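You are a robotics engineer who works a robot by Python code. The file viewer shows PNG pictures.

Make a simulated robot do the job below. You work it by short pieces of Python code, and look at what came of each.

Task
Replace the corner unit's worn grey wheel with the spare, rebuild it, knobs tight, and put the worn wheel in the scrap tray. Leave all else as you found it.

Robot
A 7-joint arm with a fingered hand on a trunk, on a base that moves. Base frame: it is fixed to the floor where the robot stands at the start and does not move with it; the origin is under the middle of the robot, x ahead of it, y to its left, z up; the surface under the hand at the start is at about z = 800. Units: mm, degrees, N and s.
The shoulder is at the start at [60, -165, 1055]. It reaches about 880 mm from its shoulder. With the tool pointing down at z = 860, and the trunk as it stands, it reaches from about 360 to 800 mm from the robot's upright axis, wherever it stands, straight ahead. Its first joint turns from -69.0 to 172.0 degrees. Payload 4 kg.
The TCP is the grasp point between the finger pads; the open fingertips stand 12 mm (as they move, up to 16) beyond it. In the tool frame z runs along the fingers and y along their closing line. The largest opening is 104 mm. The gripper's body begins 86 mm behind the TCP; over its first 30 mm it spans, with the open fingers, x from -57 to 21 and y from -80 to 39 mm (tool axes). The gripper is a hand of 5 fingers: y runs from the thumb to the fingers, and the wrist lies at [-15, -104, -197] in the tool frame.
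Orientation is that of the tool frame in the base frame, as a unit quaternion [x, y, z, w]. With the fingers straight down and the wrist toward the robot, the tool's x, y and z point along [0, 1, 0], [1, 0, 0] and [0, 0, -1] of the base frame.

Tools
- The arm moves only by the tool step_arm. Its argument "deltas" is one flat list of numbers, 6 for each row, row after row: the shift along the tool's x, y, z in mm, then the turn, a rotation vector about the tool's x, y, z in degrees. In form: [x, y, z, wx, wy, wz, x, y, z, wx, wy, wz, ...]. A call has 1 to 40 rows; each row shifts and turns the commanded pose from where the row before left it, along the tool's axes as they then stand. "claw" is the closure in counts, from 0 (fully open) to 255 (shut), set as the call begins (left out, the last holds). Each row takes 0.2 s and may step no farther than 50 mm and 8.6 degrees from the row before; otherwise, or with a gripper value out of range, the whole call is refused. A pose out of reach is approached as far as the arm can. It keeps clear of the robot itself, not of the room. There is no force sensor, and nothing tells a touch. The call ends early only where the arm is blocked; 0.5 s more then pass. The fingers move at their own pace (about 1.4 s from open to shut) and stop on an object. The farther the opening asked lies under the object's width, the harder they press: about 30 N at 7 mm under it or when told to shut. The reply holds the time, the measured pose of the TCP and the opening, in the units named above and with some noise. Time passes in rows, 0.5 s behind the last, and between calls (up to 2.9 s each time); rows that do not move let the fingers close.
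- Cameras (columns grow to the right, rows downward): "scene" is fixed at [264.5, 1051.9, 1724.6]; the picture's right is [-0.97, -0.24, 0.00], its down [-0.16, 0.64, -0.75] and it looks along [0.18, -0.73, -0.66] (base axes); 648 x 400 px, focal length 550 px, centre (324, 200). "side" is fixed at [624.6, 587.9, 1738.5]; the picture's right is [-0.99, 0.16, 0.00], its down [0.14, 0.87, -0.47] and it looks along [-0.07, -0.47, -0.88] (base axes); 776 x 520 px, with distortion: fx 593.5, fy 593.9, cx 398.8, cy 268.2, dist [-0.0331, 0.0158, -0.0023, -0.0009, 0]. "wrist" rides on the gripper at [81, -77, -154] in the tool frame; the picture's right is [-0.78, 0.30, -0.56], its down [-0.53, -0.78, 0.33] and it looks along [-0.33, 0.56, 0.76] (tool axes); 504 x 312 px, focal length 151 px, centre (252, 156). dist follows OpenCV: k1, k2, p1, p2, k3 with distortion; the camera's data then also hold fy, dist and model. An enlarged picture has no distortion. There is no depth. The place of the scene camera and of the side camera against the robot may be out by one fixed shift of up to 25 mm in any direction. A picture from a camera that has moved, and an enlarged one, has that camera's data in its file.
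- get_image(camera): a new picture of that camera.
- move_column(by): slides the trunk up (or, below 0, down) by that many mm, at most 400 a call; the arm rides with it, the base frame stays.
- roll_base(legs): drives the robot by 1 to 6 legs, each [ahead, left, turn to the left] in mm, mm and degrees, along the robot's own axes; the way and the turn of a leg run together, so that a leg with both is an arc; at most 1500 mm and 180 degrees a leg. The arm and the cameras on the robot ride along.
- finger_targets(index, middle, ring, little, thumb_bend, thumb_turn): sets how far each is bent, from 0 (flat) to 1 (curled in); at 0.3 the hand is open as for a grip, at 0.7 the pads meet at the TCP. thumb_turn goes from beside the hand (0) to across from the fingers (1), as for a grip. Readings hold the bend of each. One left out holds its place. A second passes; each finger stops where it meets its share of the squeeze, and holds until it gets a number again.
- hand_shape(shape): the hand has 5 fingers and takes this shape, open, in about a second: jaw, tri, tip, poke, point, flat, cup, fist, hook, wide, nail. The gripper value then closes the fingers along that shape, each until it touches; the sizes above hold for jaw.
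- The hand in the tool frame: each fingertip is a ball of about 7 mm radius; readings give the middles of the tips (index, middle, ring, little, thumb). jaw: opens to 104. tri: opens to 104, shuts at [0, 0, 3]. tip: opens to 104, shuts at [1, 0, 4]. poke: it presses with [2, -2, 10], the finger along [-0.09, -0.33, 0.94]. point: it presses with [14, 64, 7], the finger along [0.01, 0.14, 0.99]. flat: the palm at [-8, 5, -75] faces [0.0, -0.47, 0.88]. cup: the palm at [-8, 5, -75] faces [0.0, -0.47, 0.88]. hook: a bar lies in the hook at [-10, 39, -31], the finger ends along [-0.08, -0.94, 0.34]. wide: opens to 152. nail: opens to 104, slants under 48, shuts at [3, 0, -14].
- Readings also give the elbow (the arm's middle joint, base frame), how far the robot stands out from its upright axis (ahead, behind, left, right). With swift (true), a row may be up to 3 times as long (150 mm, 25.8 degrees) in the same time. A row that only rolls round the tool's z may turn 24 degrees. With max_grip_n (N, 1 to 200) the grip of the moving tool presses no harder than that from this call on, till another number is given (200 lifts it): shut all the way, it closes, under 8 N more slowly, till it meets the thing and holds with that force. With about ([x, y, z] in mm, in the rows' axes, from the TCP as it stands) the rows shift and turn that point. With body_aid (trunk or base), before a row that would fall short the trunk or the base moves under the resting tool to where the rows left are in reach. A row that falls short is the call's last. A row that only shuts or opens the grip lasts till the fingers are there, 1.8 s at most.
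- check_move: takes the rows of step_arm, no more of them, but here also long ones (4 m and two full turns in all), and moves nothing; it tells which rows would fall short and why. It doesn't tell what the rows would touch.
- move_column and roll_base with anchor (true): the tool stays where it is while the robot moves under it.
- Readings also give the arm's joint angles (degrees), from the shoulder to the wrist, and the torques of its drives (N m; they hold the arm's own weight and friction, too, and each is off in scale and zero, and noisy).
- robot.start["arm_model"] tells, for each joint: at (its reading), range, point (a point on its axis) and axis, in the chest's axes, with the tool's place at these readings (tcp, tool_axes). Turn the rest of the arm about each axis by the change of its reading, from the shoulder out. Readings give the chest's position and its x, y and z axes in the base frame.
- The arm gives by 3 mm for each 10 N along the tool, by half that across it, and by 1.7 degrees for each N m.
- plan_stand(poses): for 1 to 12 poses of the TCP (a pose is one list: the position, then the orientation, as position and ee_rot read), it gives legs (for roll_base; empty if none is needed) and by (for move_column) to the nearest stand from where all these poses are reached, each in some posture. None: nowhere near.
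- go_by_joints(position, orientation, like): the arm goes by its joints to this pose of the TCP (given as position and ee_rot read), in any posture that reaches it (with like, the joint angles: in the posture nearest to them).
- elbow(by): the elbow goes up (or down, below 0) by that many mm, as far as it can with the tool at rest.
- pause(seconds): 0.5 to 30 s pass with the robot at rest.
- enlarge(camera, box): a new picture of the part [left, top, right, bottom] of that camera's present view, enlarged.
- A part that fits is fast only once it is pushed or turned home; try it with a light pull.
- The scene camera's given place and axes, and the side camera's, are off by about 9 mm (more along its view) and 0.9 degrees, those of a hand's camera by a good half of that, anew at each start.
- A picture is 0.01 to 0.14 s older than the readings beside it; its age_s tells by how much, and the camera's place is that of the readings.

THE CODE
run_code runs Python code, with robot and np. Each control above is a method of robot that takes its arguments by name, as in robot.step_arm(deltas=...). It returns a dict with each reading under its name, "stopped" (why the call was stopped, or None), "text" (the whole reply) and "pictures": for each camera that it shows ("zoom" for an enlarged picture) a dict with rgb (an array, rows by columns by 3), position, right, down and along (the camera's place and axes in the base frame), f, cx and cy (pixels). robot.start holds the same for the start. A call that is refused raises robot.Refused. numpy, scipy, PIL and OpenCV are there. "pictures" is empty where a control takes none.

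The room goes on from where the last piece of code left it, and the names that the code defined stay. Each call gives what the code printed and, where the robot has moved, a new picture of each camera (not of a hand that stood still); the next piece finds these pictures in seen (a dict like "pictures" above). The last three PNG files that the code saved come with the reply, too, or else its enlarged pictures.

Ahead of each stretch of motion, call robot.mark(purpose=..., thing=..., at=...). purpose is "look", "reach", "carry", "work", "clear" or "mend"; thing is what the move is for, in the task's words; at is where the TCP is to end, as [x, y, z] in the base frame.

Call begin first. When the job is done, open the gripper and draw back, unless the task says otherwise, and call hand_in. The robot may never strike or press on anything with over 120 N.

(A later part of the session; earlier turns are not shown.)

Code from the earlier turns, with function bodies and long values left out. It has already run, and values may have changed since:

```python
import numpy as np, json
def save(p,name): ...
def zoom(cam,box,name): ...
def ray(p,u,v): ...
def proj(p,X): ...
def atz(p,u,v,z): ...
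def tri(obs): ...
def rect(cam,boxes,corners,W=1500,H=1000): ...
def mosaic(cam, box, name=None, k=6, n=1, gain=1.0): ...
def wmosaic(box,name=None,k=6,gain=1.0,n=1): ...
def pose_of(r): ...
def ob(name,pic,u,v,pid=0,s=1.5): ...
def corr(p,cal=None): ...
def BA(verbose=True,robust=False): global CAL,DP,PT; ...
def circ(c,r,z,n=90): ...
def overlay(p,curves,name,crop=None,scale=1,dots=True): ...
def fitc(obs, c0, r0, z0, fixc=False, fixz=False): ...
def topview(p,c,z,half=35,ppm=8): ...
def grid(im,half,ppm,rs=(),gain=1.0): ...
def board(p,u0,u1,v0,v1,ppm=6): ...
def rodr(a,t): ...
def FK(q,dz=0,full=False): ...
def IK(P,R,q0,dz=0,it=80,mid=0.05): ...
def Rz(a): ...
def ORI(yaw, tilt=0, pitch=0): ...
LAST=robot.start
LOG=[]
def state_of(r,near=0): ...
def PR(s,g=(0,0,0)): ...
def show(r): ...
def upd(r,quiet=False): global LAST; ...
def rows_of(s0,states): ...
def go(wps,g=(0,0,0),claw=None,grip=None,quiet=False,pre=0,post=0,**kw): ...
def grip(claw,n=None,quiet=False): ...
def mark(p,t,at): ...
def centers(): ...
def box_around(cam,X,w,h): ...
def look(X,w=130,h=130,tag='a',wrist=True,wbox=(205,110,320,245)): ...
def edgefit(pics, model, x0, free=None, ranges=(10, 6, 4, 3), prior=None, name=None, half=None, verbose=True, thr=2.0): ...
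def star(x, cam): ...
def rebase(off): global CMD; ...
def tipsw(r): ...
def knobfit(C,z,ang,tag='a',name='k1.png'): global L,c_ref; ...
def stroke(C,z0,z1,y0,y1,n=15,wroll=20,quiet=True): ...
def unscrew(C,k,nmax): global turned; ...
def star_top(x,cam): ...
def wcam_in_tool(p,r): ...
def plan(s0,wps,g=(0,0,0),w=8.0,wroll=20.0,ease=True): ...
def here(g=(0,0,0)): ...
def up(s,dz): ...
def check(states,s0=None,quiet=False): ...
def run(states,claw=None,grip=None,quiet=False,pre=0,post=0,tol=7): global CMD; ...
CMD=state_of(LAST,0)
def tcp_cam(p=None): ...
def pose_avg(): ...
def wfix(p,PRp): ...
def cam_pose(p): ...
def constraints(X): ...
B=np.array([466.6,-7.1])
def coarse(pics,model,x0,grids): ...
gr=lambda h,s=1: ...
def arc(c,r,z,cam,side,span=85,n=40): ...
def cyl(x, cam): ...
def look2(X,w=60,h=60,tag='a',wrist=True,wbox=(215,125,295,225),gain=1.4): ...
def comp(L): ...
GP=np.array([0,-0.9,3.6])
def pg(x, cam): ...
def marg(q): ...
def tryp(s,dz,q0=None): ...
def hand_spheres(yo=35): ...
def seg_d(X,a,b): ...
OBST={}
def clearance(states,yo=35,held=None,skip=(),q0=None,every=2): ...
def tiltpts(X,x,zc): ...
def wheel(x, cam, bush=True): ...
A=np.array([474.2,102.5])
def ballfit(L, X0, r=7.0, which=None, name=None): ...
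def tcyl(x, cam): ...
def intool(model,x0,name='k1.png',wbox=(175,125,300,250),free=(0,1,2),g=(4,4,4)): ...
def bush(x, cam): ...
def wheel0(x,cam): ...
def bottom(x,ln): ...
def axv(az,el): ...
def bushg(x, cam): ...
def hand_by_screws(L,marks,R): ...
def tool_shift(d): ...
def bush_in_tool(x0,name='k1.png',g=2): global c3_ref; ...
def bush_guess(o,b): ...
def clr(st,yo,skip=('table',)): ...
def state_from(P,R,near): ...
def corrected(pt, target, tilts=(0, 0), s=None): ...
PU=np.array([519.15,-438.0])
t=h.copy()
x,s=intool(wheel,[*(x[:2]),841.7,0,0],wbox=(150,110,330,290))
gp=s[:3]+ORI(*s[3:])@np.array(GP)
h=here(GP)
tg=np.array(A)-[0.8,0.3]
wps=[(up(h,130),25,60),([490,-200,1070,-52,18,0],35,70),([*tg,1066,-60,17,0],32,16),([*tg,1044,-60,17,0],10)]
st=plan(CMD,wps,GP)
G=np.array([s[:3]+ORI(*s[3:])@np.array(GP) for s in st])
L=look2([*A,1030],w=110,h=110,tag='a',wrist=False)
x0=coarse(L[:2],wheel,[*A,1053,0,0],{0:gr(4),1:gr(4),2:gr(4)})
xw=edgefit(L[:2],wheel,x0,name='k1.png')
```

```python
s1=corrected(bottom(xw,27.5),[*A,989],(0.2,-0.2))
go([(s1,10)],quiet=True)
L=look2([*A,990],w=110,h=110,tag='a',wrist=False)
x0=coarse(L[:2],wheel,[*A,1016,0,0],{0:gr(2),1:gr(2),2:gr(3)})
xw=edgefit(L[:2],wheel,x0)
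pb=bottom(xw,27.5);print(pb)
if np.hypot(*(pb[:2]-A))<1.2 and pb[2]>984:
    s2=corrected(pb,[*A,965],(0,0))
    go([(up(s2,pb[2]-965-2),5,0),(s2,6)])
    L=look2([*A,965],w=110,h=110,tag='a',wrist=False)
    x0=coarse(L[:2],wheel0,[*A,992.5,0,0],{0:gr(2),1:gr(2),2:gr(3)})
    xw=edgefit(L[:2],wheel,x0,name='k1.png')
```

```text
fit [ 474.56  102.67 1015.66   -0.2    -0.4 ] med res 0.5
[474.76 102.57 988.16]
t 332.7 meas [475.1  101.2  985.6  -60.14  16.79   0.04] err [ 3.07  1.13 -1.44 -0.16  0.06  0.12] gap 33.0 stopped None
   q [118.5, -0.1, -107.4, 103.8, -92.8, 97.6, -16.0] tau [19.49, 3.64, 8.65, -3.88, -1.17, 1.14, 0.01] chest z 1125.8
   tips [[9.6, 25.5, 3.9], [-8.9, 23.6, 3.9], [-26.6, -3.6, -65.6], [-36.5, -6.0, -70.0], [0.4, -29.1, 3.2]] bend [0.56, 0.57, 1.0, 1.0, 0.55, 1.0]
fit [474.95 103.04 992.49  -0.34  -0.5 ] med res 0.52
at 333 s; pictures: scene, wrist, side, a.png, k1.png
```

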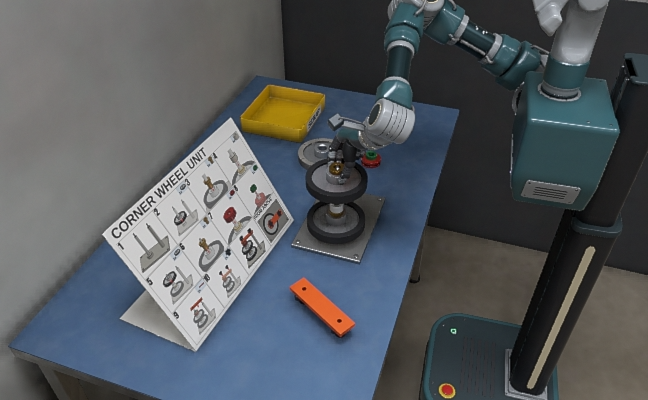

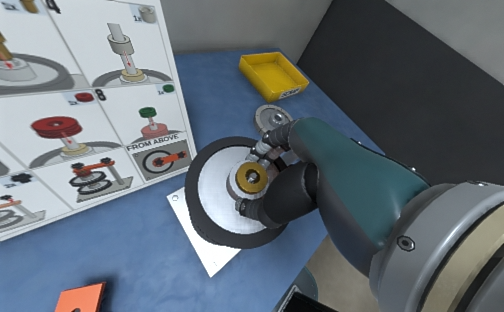

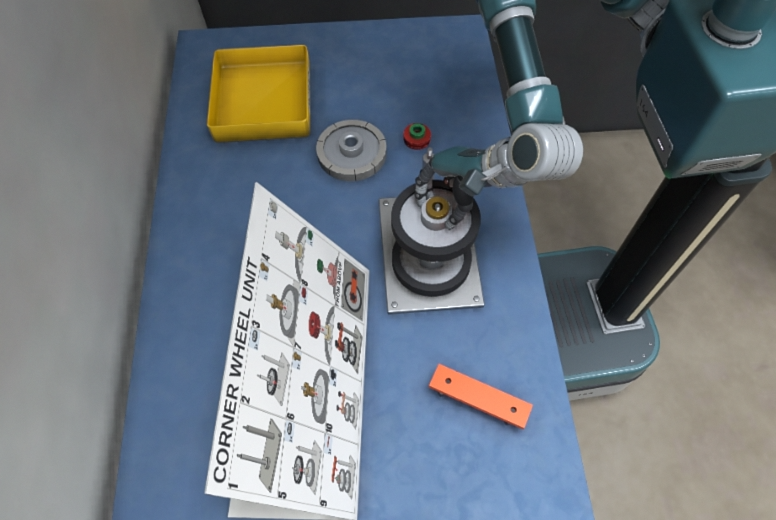

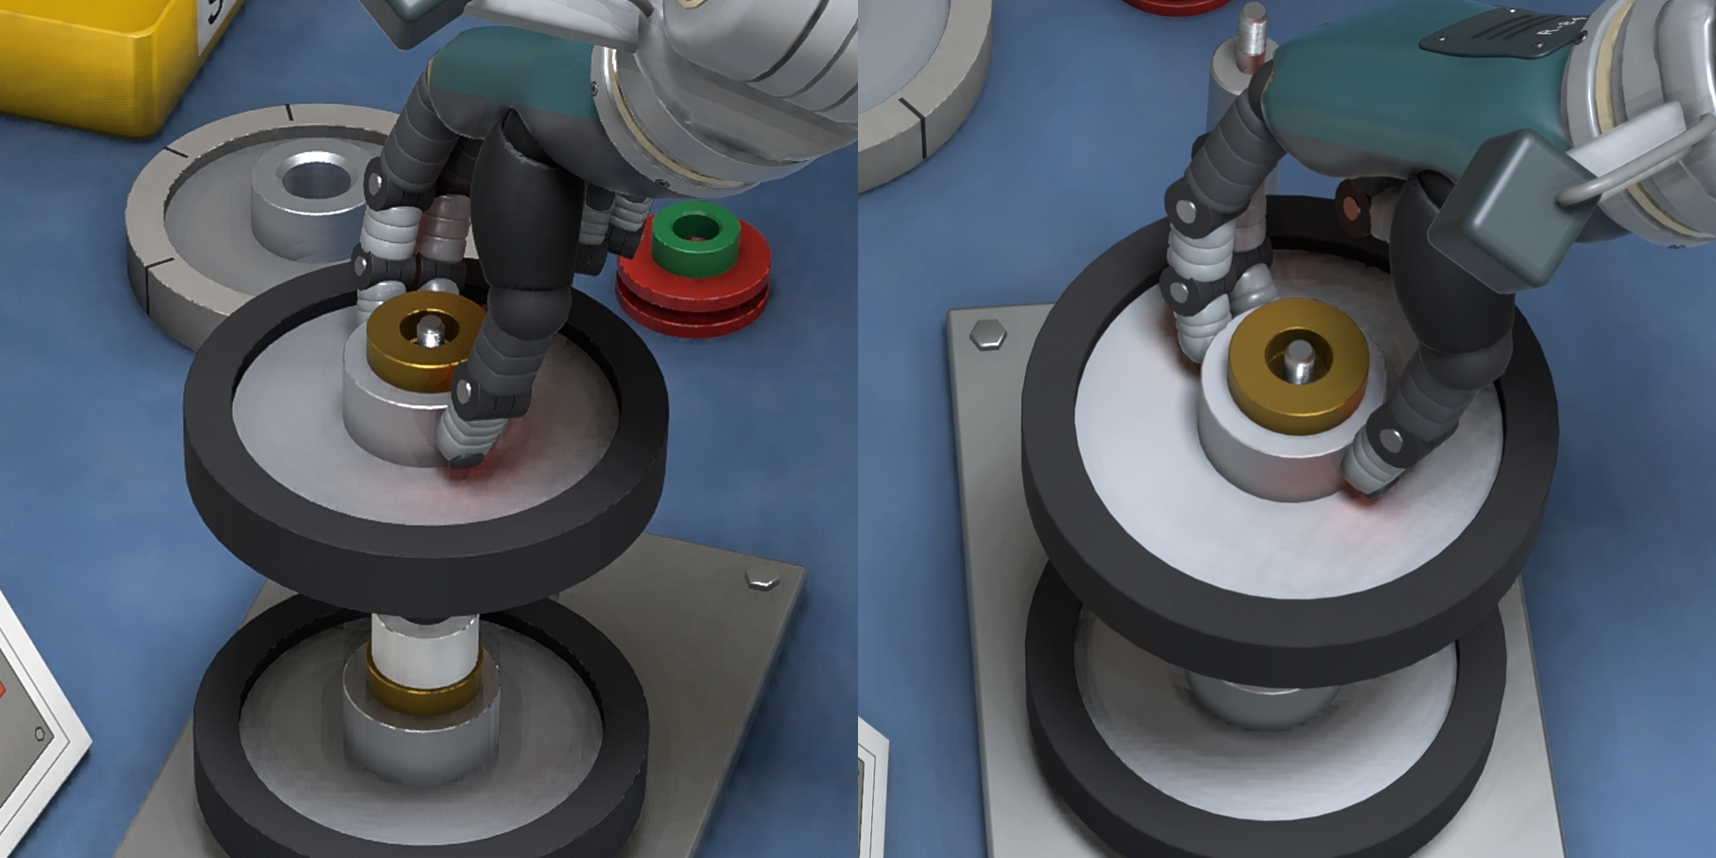

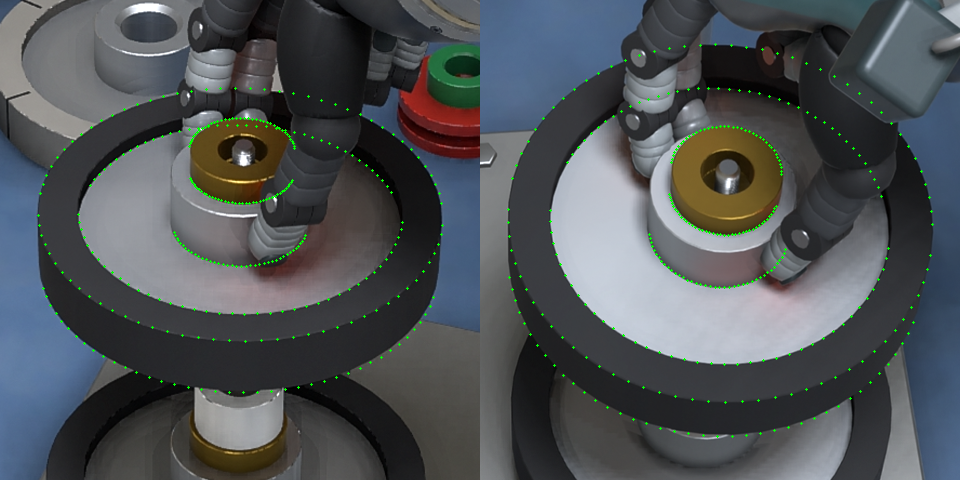

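```python
sF=up(CMD,-51.5);sF[:2]+=[-0.7,-0.8]
go([(sF,11)],quiet=True)
go([(up(sF,-2.8),3)],claw=255,grip=10)
L=look2([*A,930],w=110,h=110,tag='a',wrist=False)
xw=edgefit(L[:2],wheel,[*A,939.2,0,0],name='k1.png')
PPu=np.array([449,-201.]);c_ref=PPu
L=look2([*PPu,815],w=45,h=45,tag='b',wrist=False)
x0=coarse(L[1:2],pg,[*PPu,820,*PPu],{0:gr(3),1:gr(3),3:gr(3),4:gr(3)})
xp=edgefit(L[1:2],pg,x0,free=[0,1,3,4],ranges=(6,4,3))
for e in LOG:
    p=e['position']
    if abs(p[0]-449)<15 and abs(p[1]+203)<15: print(e['clock'],p,e['finger_gap'],e['joint angles'],e['chest position'][2],e['fingertips'][:2],e['fingertips'][4])
for e in LOG:
    p=e['position']
    if abs(p[0]-474)<15 and abs(p[1]-102)<15 and 140<e['clock']<180: print('A',e['clock'],p,e['finger_gap'],e['joint angles'],e['chest position'][2],e['fingertips'][:2],e['fingertips'][4])
```

```text
t 335.4 meas [474.6   99.2  932.7  -60.13  16.9    0.01] err [ 3.27 -0.07 -0.04 -0.15  0.17  0.09] gap 36.6 stopped None
   q [112.7, -1.5, -111.3, 104.6, -98.1, 95.5, -11.8] tau [17.79, 3.14, 8.18, -2.65, -0.84, 1.04, -0.01] chest z 1126.3
   tips [[7.6, 24.9, 4.1], [-7.4, 23.9, 3.3], [-26.6, -3.6, -65.6], [-36.5, -6.0, -70.0], [0.0, -30.3, 2.8]] bend [0.56, 0.57, 1.0, 1.0, 0.55, 1.0]
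fit [475.09 101.98 939.16  -0.03  -0.38] med res 0.54
fit [ 448.54 -199.25  820.    448.58 -198.98] med res 0.03
169.4 [451.4, -200.6, 990.1] 45.0 [73.6, 61.6, -86.2, 133.3, -139.7, 95.2, -79.7] 1255.1 [[9.2, 29.2, 4.1], [-9.1, 29.4, 4.2]] [0.2, -32.1, 3.4]
171.6 [452.5, -200.1, 861.7] 45.1 [74.1, 61.7, -86.0, 133.4, -139.1, 95.4, -79.9] 1122.8 [[9.2, 29.2, 4.1], [-9.1, 29.4, 4.2]] [0.2, -32.1, 3.4]
173.3 [451.4, -200.9, 815.4] 45.1 [68.8, 60.9, -89.4, 131.1, -146.3, 91.4, -77.5] 1122.8 [[9.2, 29.2, 4.1], [-9.1, 29.4, 4.2]] [0.2, -32.1, 3.4]
174.0 [450.5, -200.1, 814.3] 46.3 [68.6, 60.8, -89.6, 130.9, -146.6, 91.3, -77.4] 1122.8 [[9.2, 29.2, 4.1], [-9.1, 29.4, 4.2]] [0.2, -32.1, 3.4]
175.8 [450.2, -200.3, 813.9] 68.3 [68.5, 60.9, -89.6, 131.0, -146.7, 91.2, -77.4] 1122.8 [[7.2, 41.1, 3.4], [-7.7, 42.4, 4.5]] [-0.3, -42.4, 2.6]
A 160.6 [477.6, 102.2, 988.8] 71.3 [78.1, 20.4, -90.0, 113.4, -137.6, 80.5, -104.3] 1254.6 [[8.8, 43.5, 4.1], [-8.0, 43.1, 4.0]] [0.4, -43.9, 2.8]
A 162.1 [475.2, 102.0, 961.8] 71.3 [75.6, 20.6, -92.3, 113.0, -141.3, 78.8, -103.0] 1254.6 [[8.8, 43.5, 4.1], [-8.0, 43.1, 4.0]] [0.4, -43.9, 2.8]
A 163.7 [475.6, 102.1, 961.6] 47.1 [75.6, 20.6, -92.3, 113.0, -141.4, 78.8, -103.0] 1254.6 [[9.0, 30.1, 4.4], [-9.1, 29.4, 4.2]] [0.8, -31.1, 2.6]
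A 166.3 [475.5, 102.7, 1032.0] 45.2 [81.5, 20.4, -86.2, 115.2, -132.6, 84.2, -105.2] 1254.7 [[9.2, 29.2, 4.1], [-9.1, 29.4, 4.2]] [0.2, -32.1, 3.4]
at 335 s; pictures: scene, wrist, side, a.png, k1.png, b.png
```

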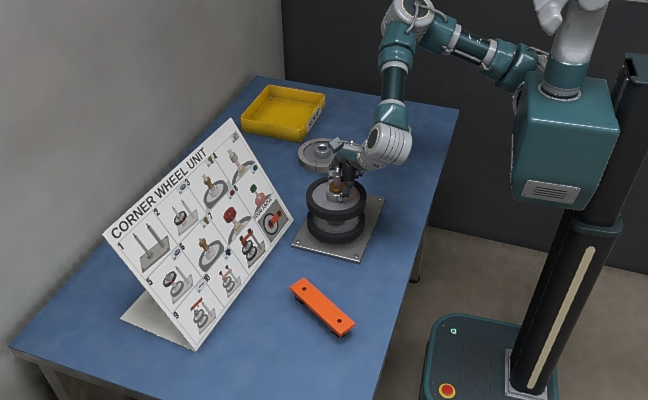

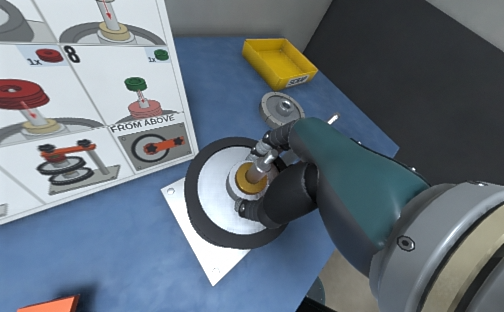

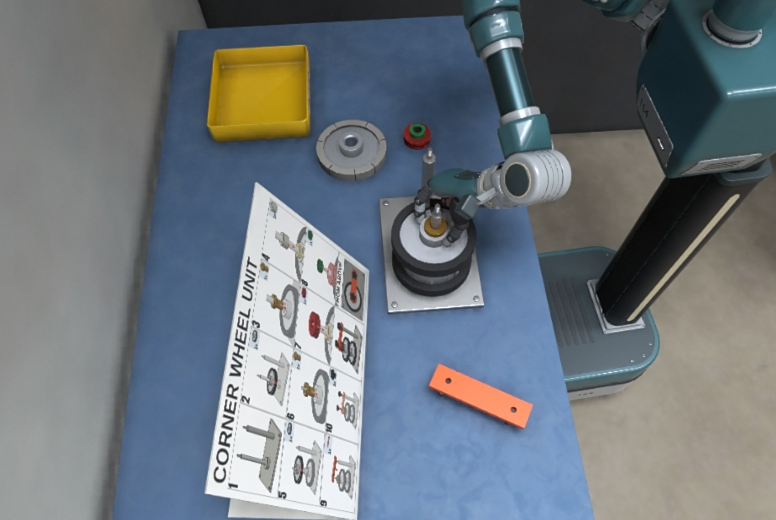

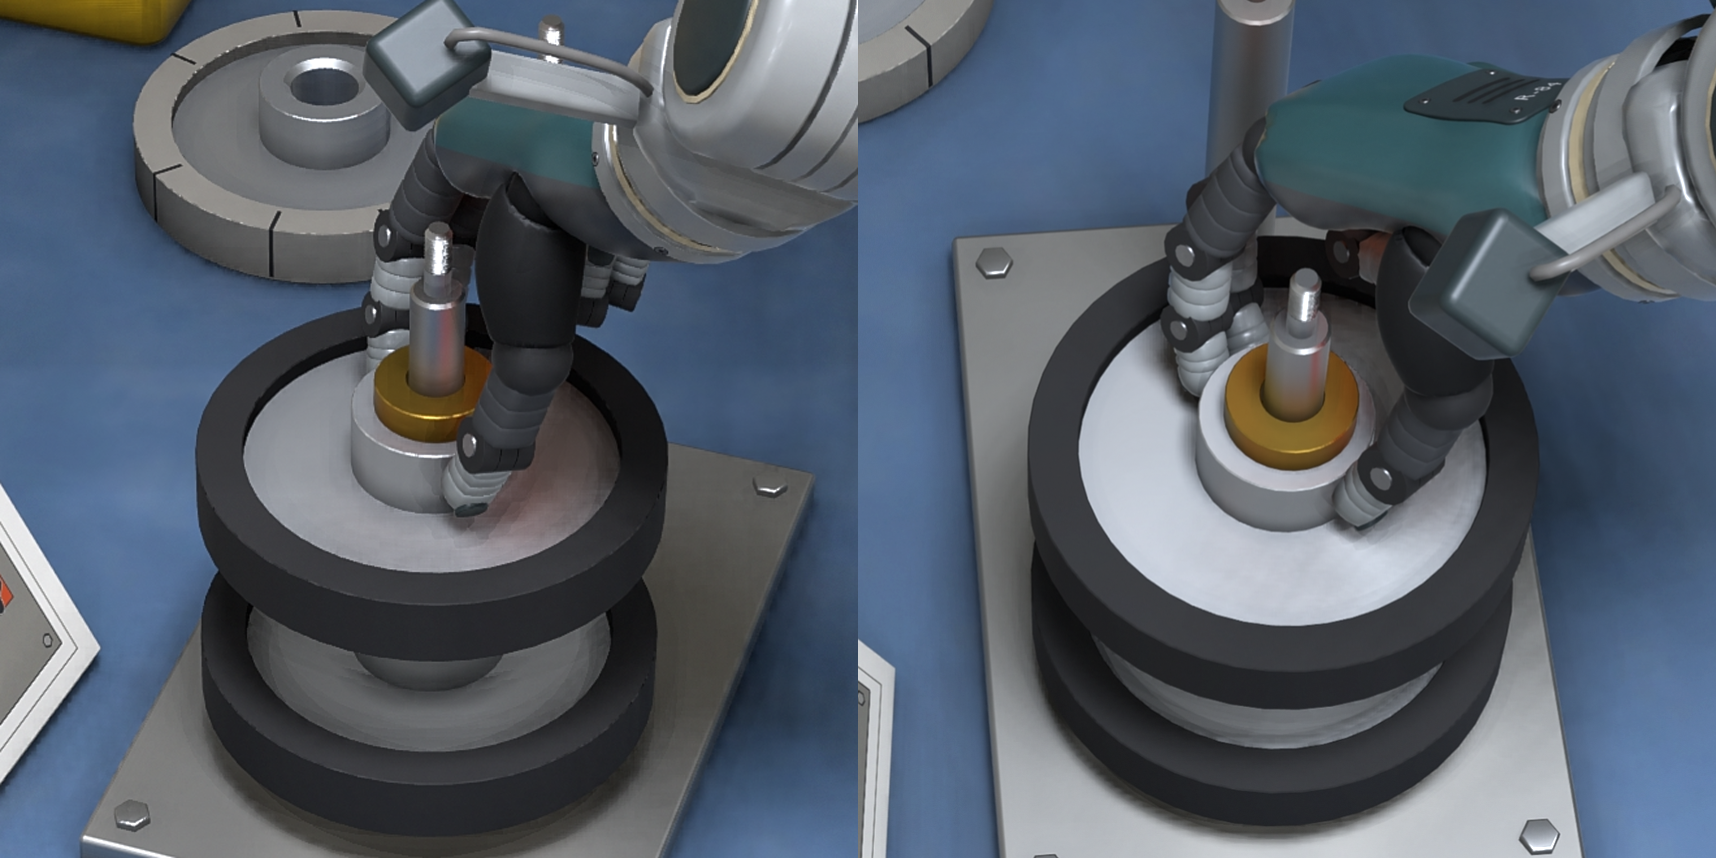

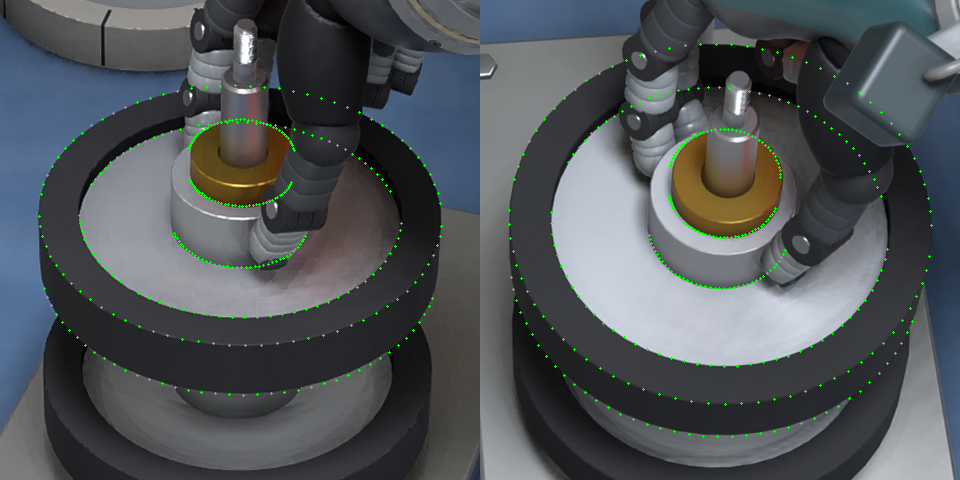

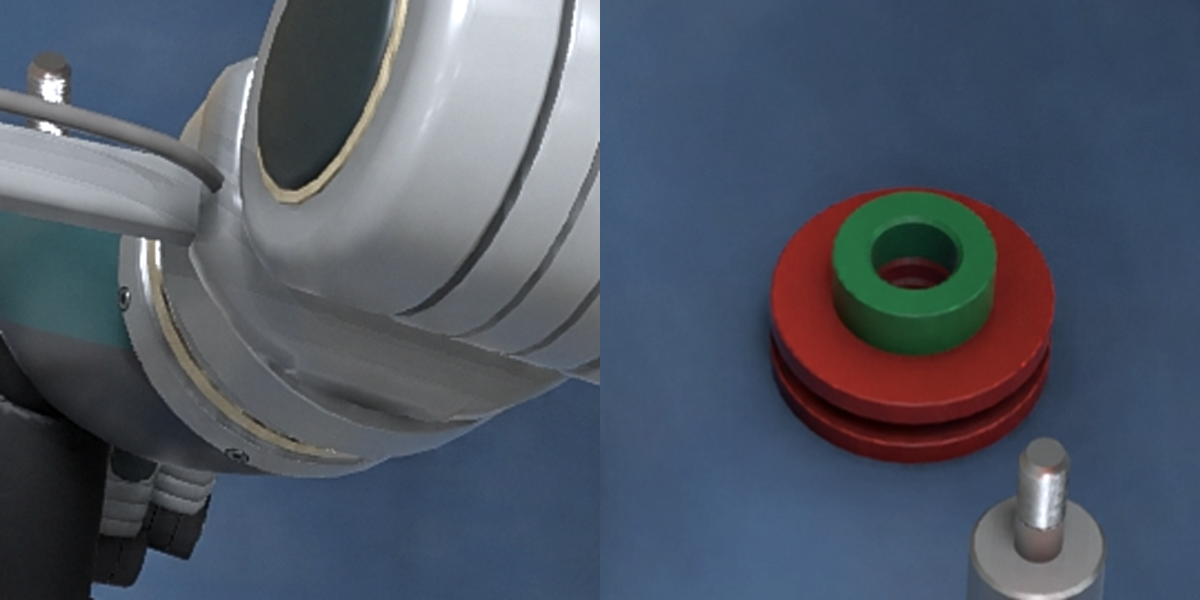

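```python
h=here(GP);print(h)
PPu=np.array([448.55,-199.2]);tg=PPu+[0.8,-1.0]
wps=[([h[0]+1,h[1],1042,-60,17,0],25,25),([462,-100,1050,-45,8,0],45,50),([*tg,960,-30,0,0],45,50),([*tg,850,-30,0,0],22)]
st=plan(CMD,wps,GP);print(len(st))
c=clr(st,43)
if check(st) and min(v[0] for k,v in c.items() if k!='pulley')>5:
    mark('clear','upper wheel',[h[0],h[1],1042])
    grip(85,quiet=True)
    mark('reach','red pulley with green collar',[*tg,815])
    run(st)
    c_ref=PPu
    s=pose_avg();pw=wfix(wmosaic([175,125,300,250],None,gain=1.2),PR(s))
    def pg1(x,cam): return pg([*x[:3],*x[:2]],cam)
    x=coarse([pw],pg1,[*tg,820],{0:gr(4),1:gr(4),2:gr(4,2)})
    x=edgefit([pw],pg1,x,ranges=(8,6,4,3),name='k1.png');gp=s[:3]+ORI(*s[3:])@np.array(GP)
    print(x,s,'gp',gp,x[:3]-gp)
    L=look2([*PPu,830],w=60,h=60,tag='a')
```

```text
[471.78 100.56 929.29 -59.98  16.73  -0.08]
19
{'post': (31.2, 0, 26), 'shaft': (14.3, 0, 8), 'pulley': (16.4, 18, 14), 'worn': (30.1, 18, 20)} joint margin 10
check: every row is in reach
t 341.5 meas [ 451.2  -201.7   854.6   -29.9     0.35   -0.07] err [ 1.07 -1.05  1.    0.1   0.35 -0.07] gap 70.6 stopped None
   q [106.9, 56.9, -125.7, 133.1, -134.4, 81.1, -65.1] tau [13.87, -2.08, 7.05, 0.43, -0.66, 0.33, -0.18] chest z 1126.5
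   tips [[7.8, 41.0, 4.7], [-9.4, 41.0, 4.3], [-23.6, -7.6, -56.2], [-36.3, -7.5, -61.3], [0.2, -42.9, 2.8]] bend [0.44, 0.44, 0.95, 0.96, 0.42, 0.99]
fit [ 449.53 -200.62  818.98] med res 0.02
[ 449.53 -200.62  818.98] [ 450.82 -201.33  854.37  -29.93    0.31   -0.08] gp [ 450.05 -200.87  850.77] [ -0.53   0.25 -31.79]
at 342 s; pictures: scene, wrist, side, k1.png, a.png
```

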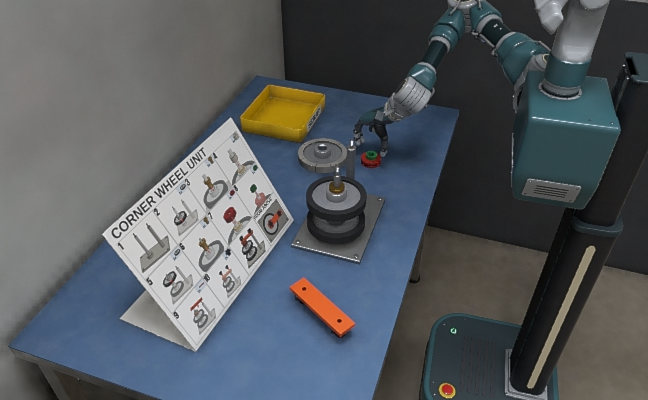

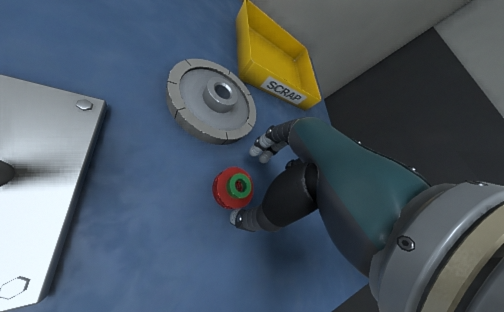

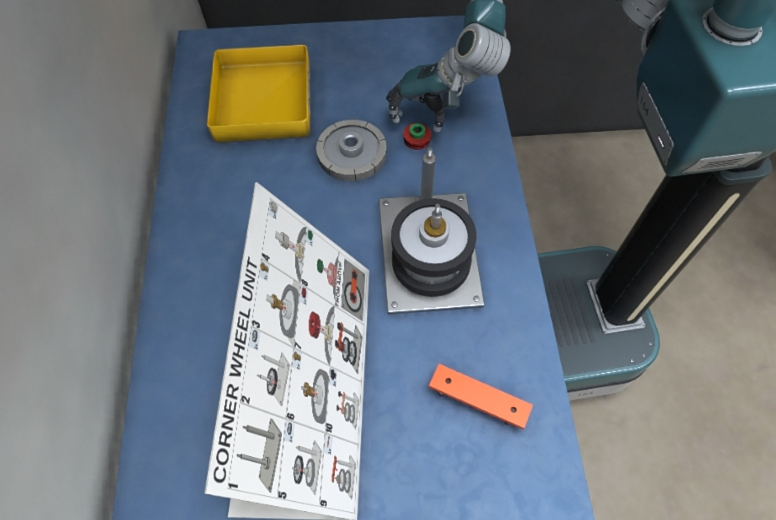

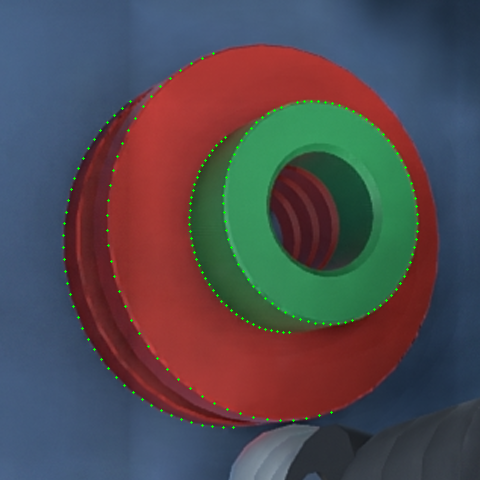

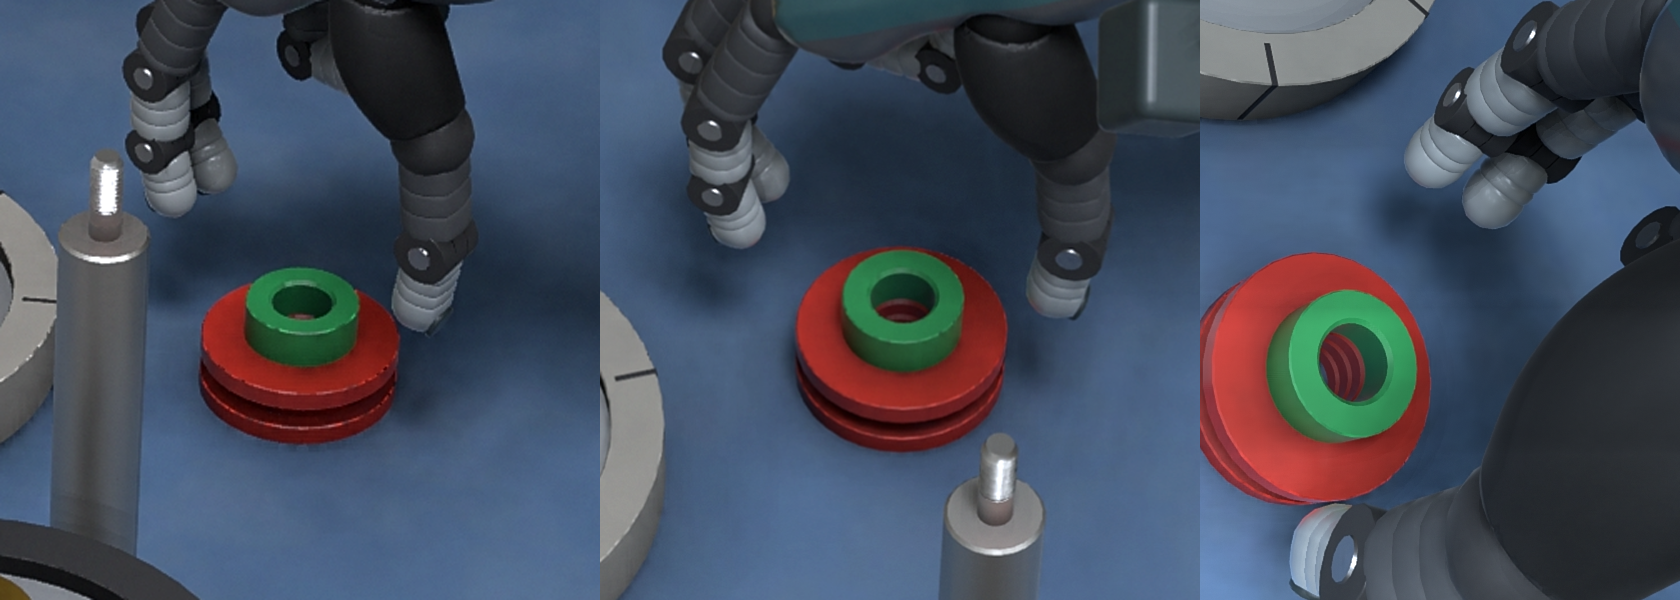

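```python
h=here(GP);t=h.copy();t[:3]+=[-0.5,0.3,-40.2]
go([(up(t,14),14,6),(t,7)],GP,quiet=True)
grip(255,12)
s=pose_avg();pw=wfix(wmosaic([175,125,300,250],None,gain=1.2),PR(s))
x=coarse([pw],pg1,[*x[:2],819.5],{0:gr(3),1:gr(3),2:gr(4,2)})
x=edgefit([pw],pg1,x,ranges=(8,6,4,3),name='k1.png');gp=s[:3]+ORI(*s[3:])@np.array(GP)
print(x,s,'gp',gp,x[:3]-gp,tipsw(LAST))
L=look2([*PPu,820],w=50,h=50,tag='a')
```

```text
t 345.0 meas [ 449.9  -200.8   812.7   -30.      0.26   -0.02] err [ 0.27 -0.45 -0.7   0.    0.26 -0.02] gap 45.4 stopped None
   q [100.6, 54.9, -127.5, 130.9, -141.0, 79.4, -61.1] tau [13.4, -1.49, 6.55, 0.38, -0.64, 0.39, -0.08] chest z 1126.4
   tips [[8.8, 27.7, 4.0], [-8.9, 28.8, 3.6], [-25.1, -7.5, -59.4], [-35.6, -8.1, -66.0], [0.0, -32.3, 3.0]] bend [0.54, 0.54, 0.98, 0.99, 0.52, 1.0]
fit [ 448.61 -199.54  818.64] med res 0.02
[ 448.61 -199.54  818.64] [ 449.81 -199.8   813.02  -29.99    0.25   -0.07] gp [ 449.04 -199.34  809.42] [-0.43 -0.2   9.22] [[ 478.3  -207.01  808.75]
 [ 470.4  -222.89  809.07]
 [ 421.93 -184.64  809.69]]
at 345 s; pictures: scene, wrist, side, k1.png, a.png
```

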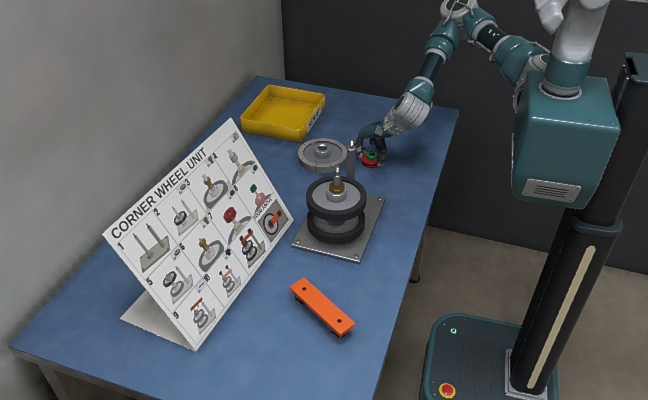

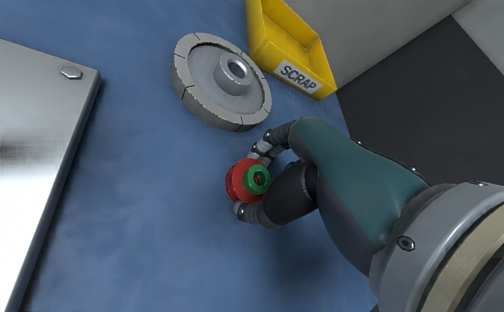

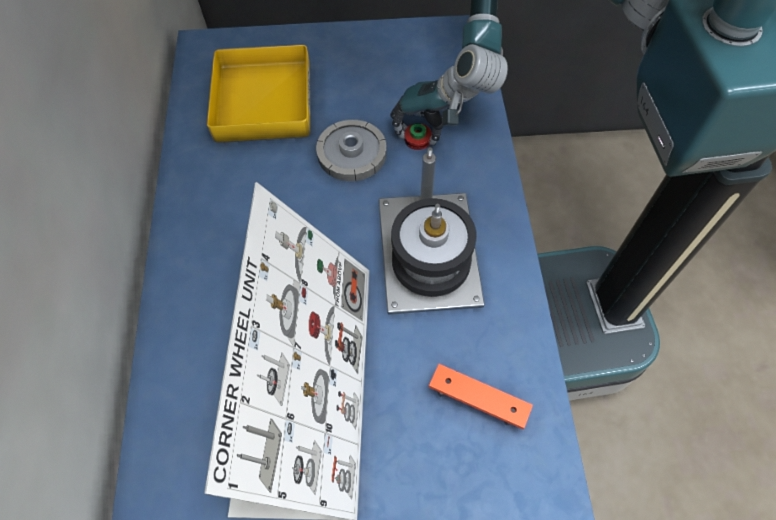

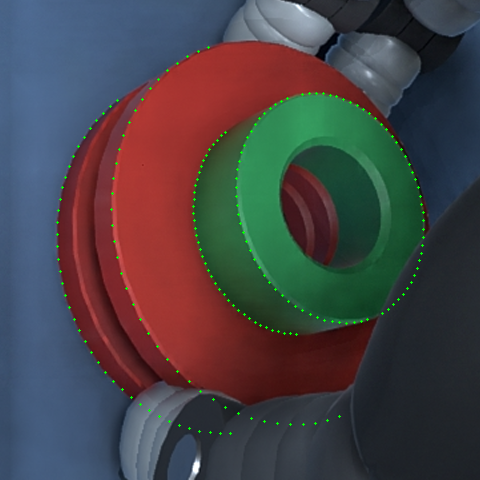

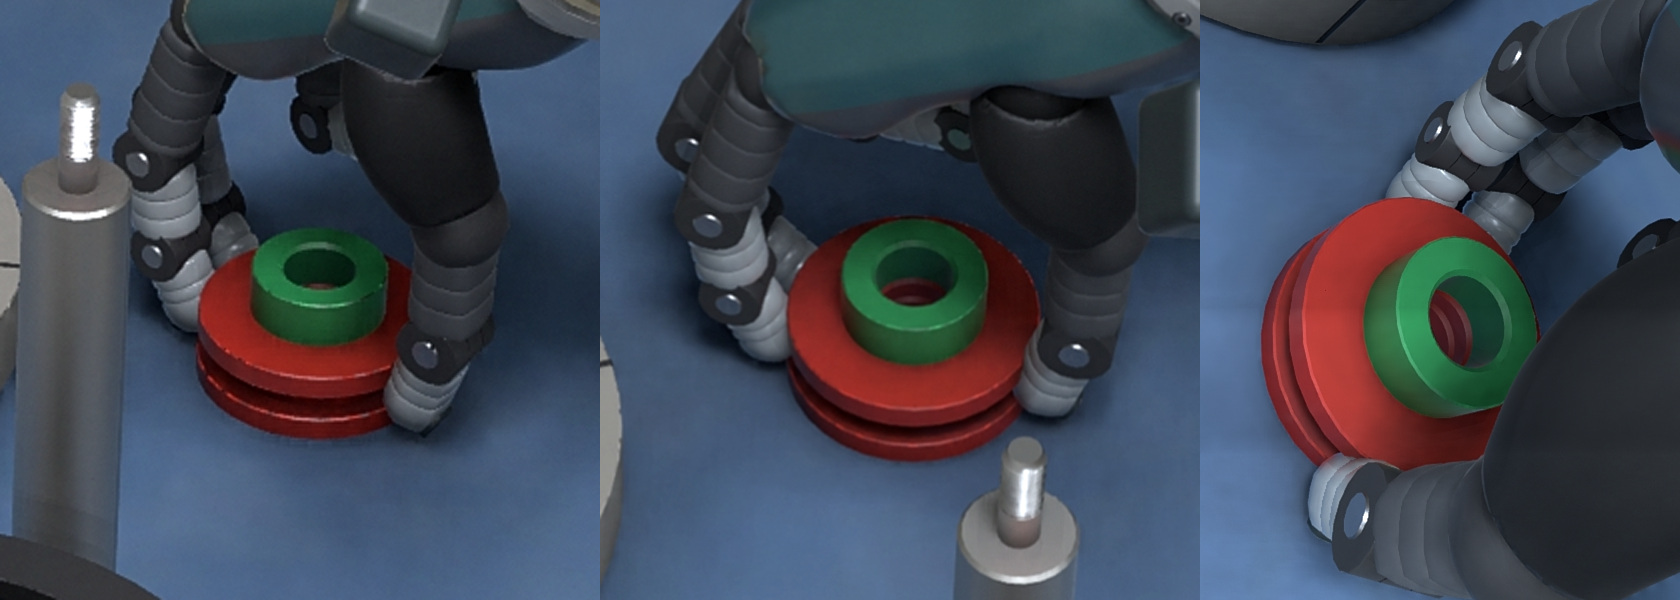

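```python
OBST.pop('pulley',None)
mark('carry','red pulley with green collar',[474.2,102.5,962])
r=robot.move_column(by=130);CMD[2]+=130;upd(r)
h=here(GP);tg=np.array(A)-[0.3,0.0]
wps=[([h[0]+4,h[1]+15,1046,-26,0,0],22,50),([*tg,1044,20,0,0],26,16),([*tg,1022,20,0,0],8)]
st=plan(CMD,wps,GP,wroll=8.4);print(len(st));c=clr(st,32)
G=np.array([s[:3]+ORI(*s[3:])@np.array(GP) for s in st])
print([ (round(np.hypot(*(g[:2]-B))),round(g[2]-9-1004.5)) for g in G if np.hypot(*(g[:2]-B))<100])
run(st)
c_ref=np.array(A)
L=look2([*A,1020],w=55,h=55,tag='a')
x0=coarse(L[:2],pg1,[*A,1031],{0:gr(4),1:gr(4),2:gr(4)})
xp=edgefit(L[:2],pg,[*x0,*x0[:2]],ranges=(6,4,3),name='k1.png')
```

```text
t 347.2 meas [ 449.1  -200.1   941.5   -30.      0.31    0.08] err [-0.53  0.25 -1.9   0.    0.31  0.08] gap 44.8 stopped None
   q [101.6, 54.9, -127.8, 131.2, -140.4, 79.4, -61.1] tau [14.43, -1.18, 7.55, 0.63, -0.52, 0.59, -0.11] chest z 1252.3
   tips [[8.8, 27.7, 4.0], [-8.4, 26.9, 4.2], [-25.1, -4.6, -64.5], [-36.4, -6.0, -70.2], [0.0, -34.2, 2.8]] bend [0.54, 0.54, 1.0, 1.0, 0.53, 1.0]
20
{'post': (42.7, 11, 20), 'shaft': (27.1, 19, 14)} joint margin 10
[(89, 32), (64, 32), (39, 32), (14, 31), (11, 31), (36, 31), (61, 31), (85, 31)]
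t 351.4 meas [ 474.9   102.8  1026.6    19.63    0.52   -0.34] err [ 0.15 -0.01  1.   -0.37  0.52 -0.34] gap 44.4 stopped None
   q [104.8, 17.3, -110.2, 115.5, -123.7, 64.9, -89.0] tau [17.53, 1.04, 8.27, -1.12, -0.79, -0.01, -0.04] chest z 1254.4
   tips [[8.8, 27.7, 4.0], [-8.4, 26.9, 4.2], [-25.1, -4.1, -64.5], [-36.4, -4.8, -71.2], [1.5, -32.8, 2.9]] bend [0.54, 0.54, 1.0, 1.0, 0.54, 1.0]
fit [ 471.88  103.   1033.93  471.91  103.11] med res 0.45
at 351 s; pictures: scene, wrist, side, a.png, k1.png
```

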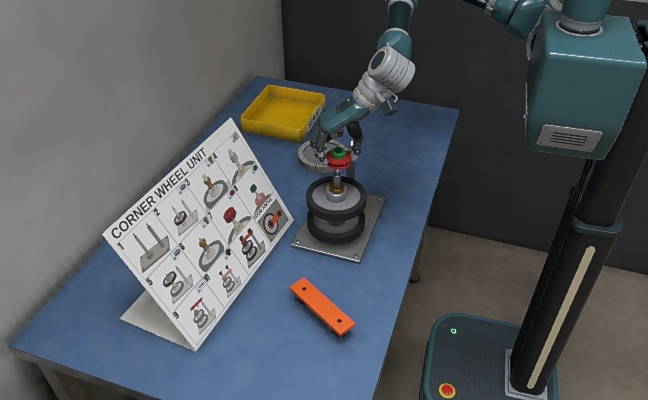

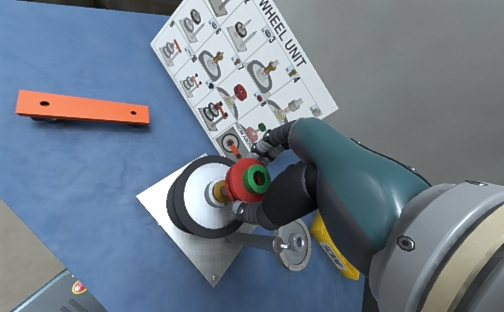

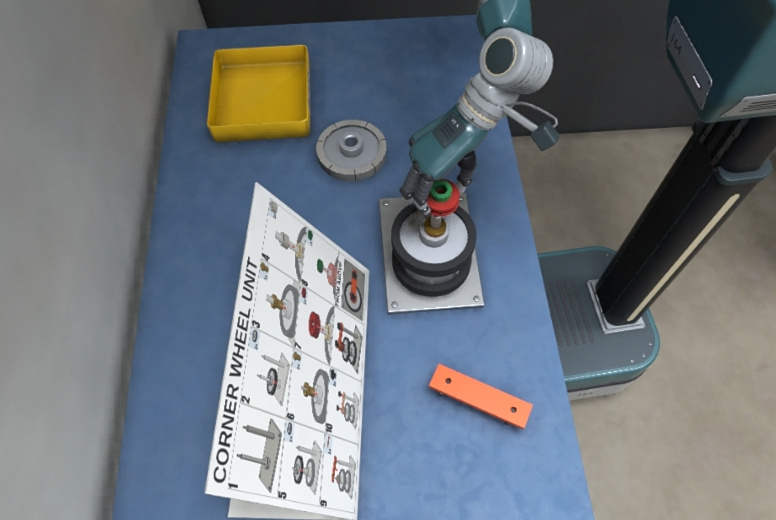

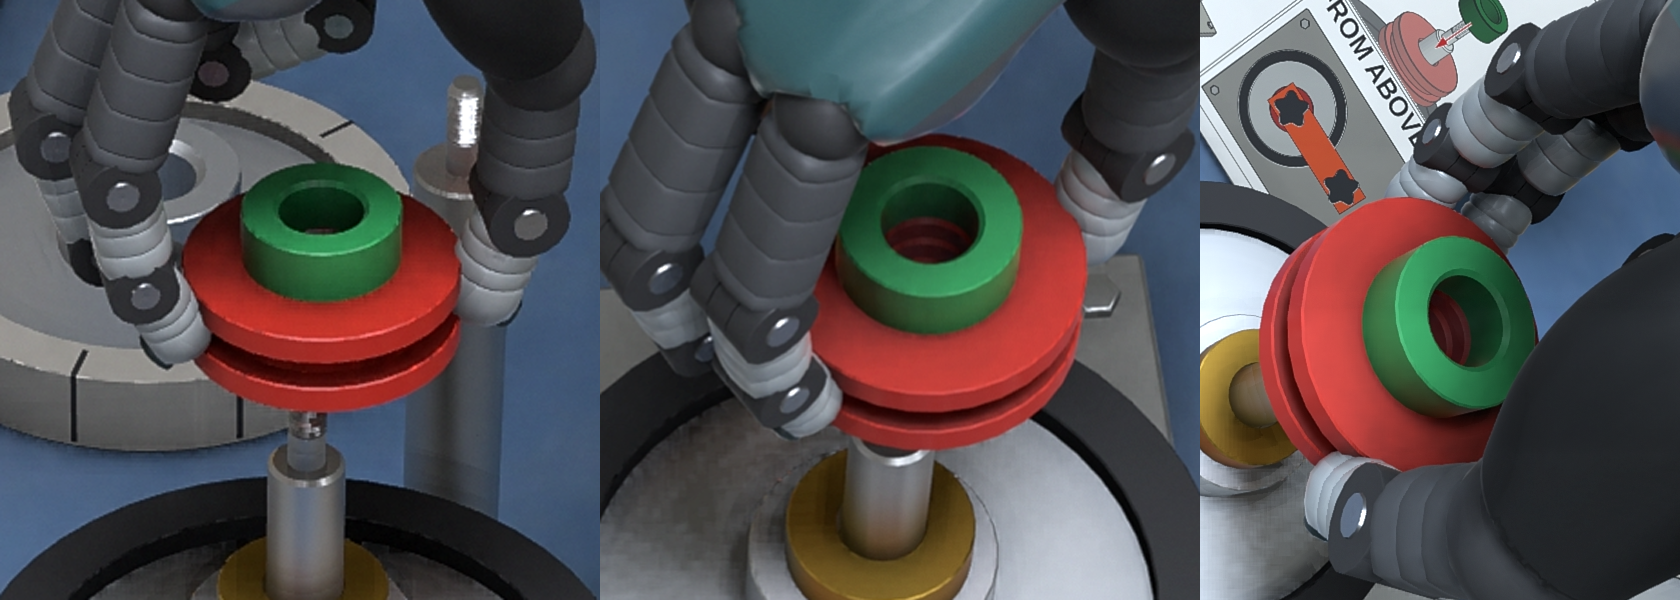

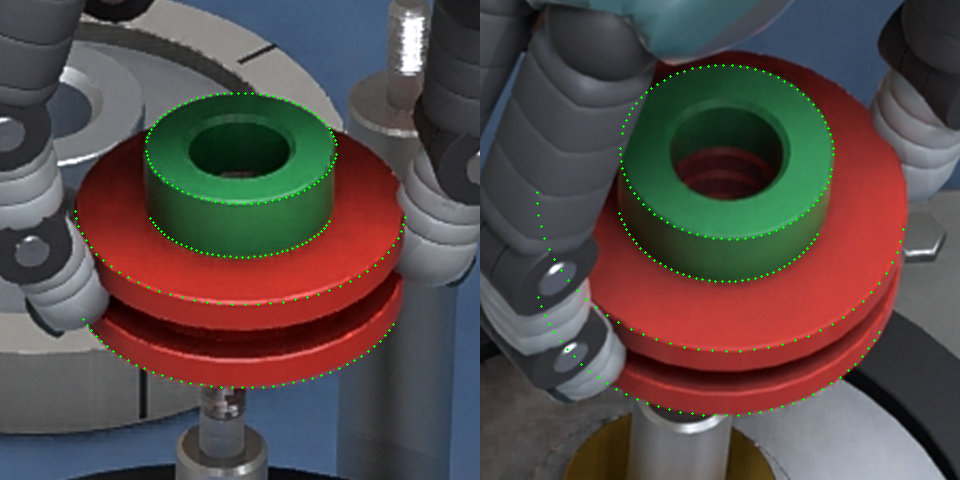

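```python
s1=corrected(xp[:3],[*A,1025]);s2=up(s1,-20)
go([(s1,6,3),(s2,8)],quiet=True)
L=look2([*A,1000],w=55,h=55,tag='a')
x0=coarse(L[:2],pg1,[*A,1005],{0:gr(3),1:gr(3),2:gr(3)})
xp=edgefit(L[:2],pg,[*x0,*x0[:2]],ranges=(6,4,3),name='k1.png')
if np.hypot(*(xp[:2]-A))<1.3 and xp[2]>1002:
    s2=corrected(xp[:3],[*A,969])
    go([(up(s2,xp[2]-969-1.5),5,0),(s2,5)])
    L=look2([*A,970],w=55,h=55,tag='a')
    x0=coarse(L[:2],pg1,[*A,969],{0:gr(2),1:gr(2),2:gr(3)})
    xp=edgefit(L[:2],pg,[*x0,*x0[:2]],ranges=(6,4,3),name='k1.png')
```

```text
fit [ 475.32  101.77 1003.08  475.37  101.85] med res 0.47
at 353 s; pictures: scene, wrist, side, a.png, k1.png
```

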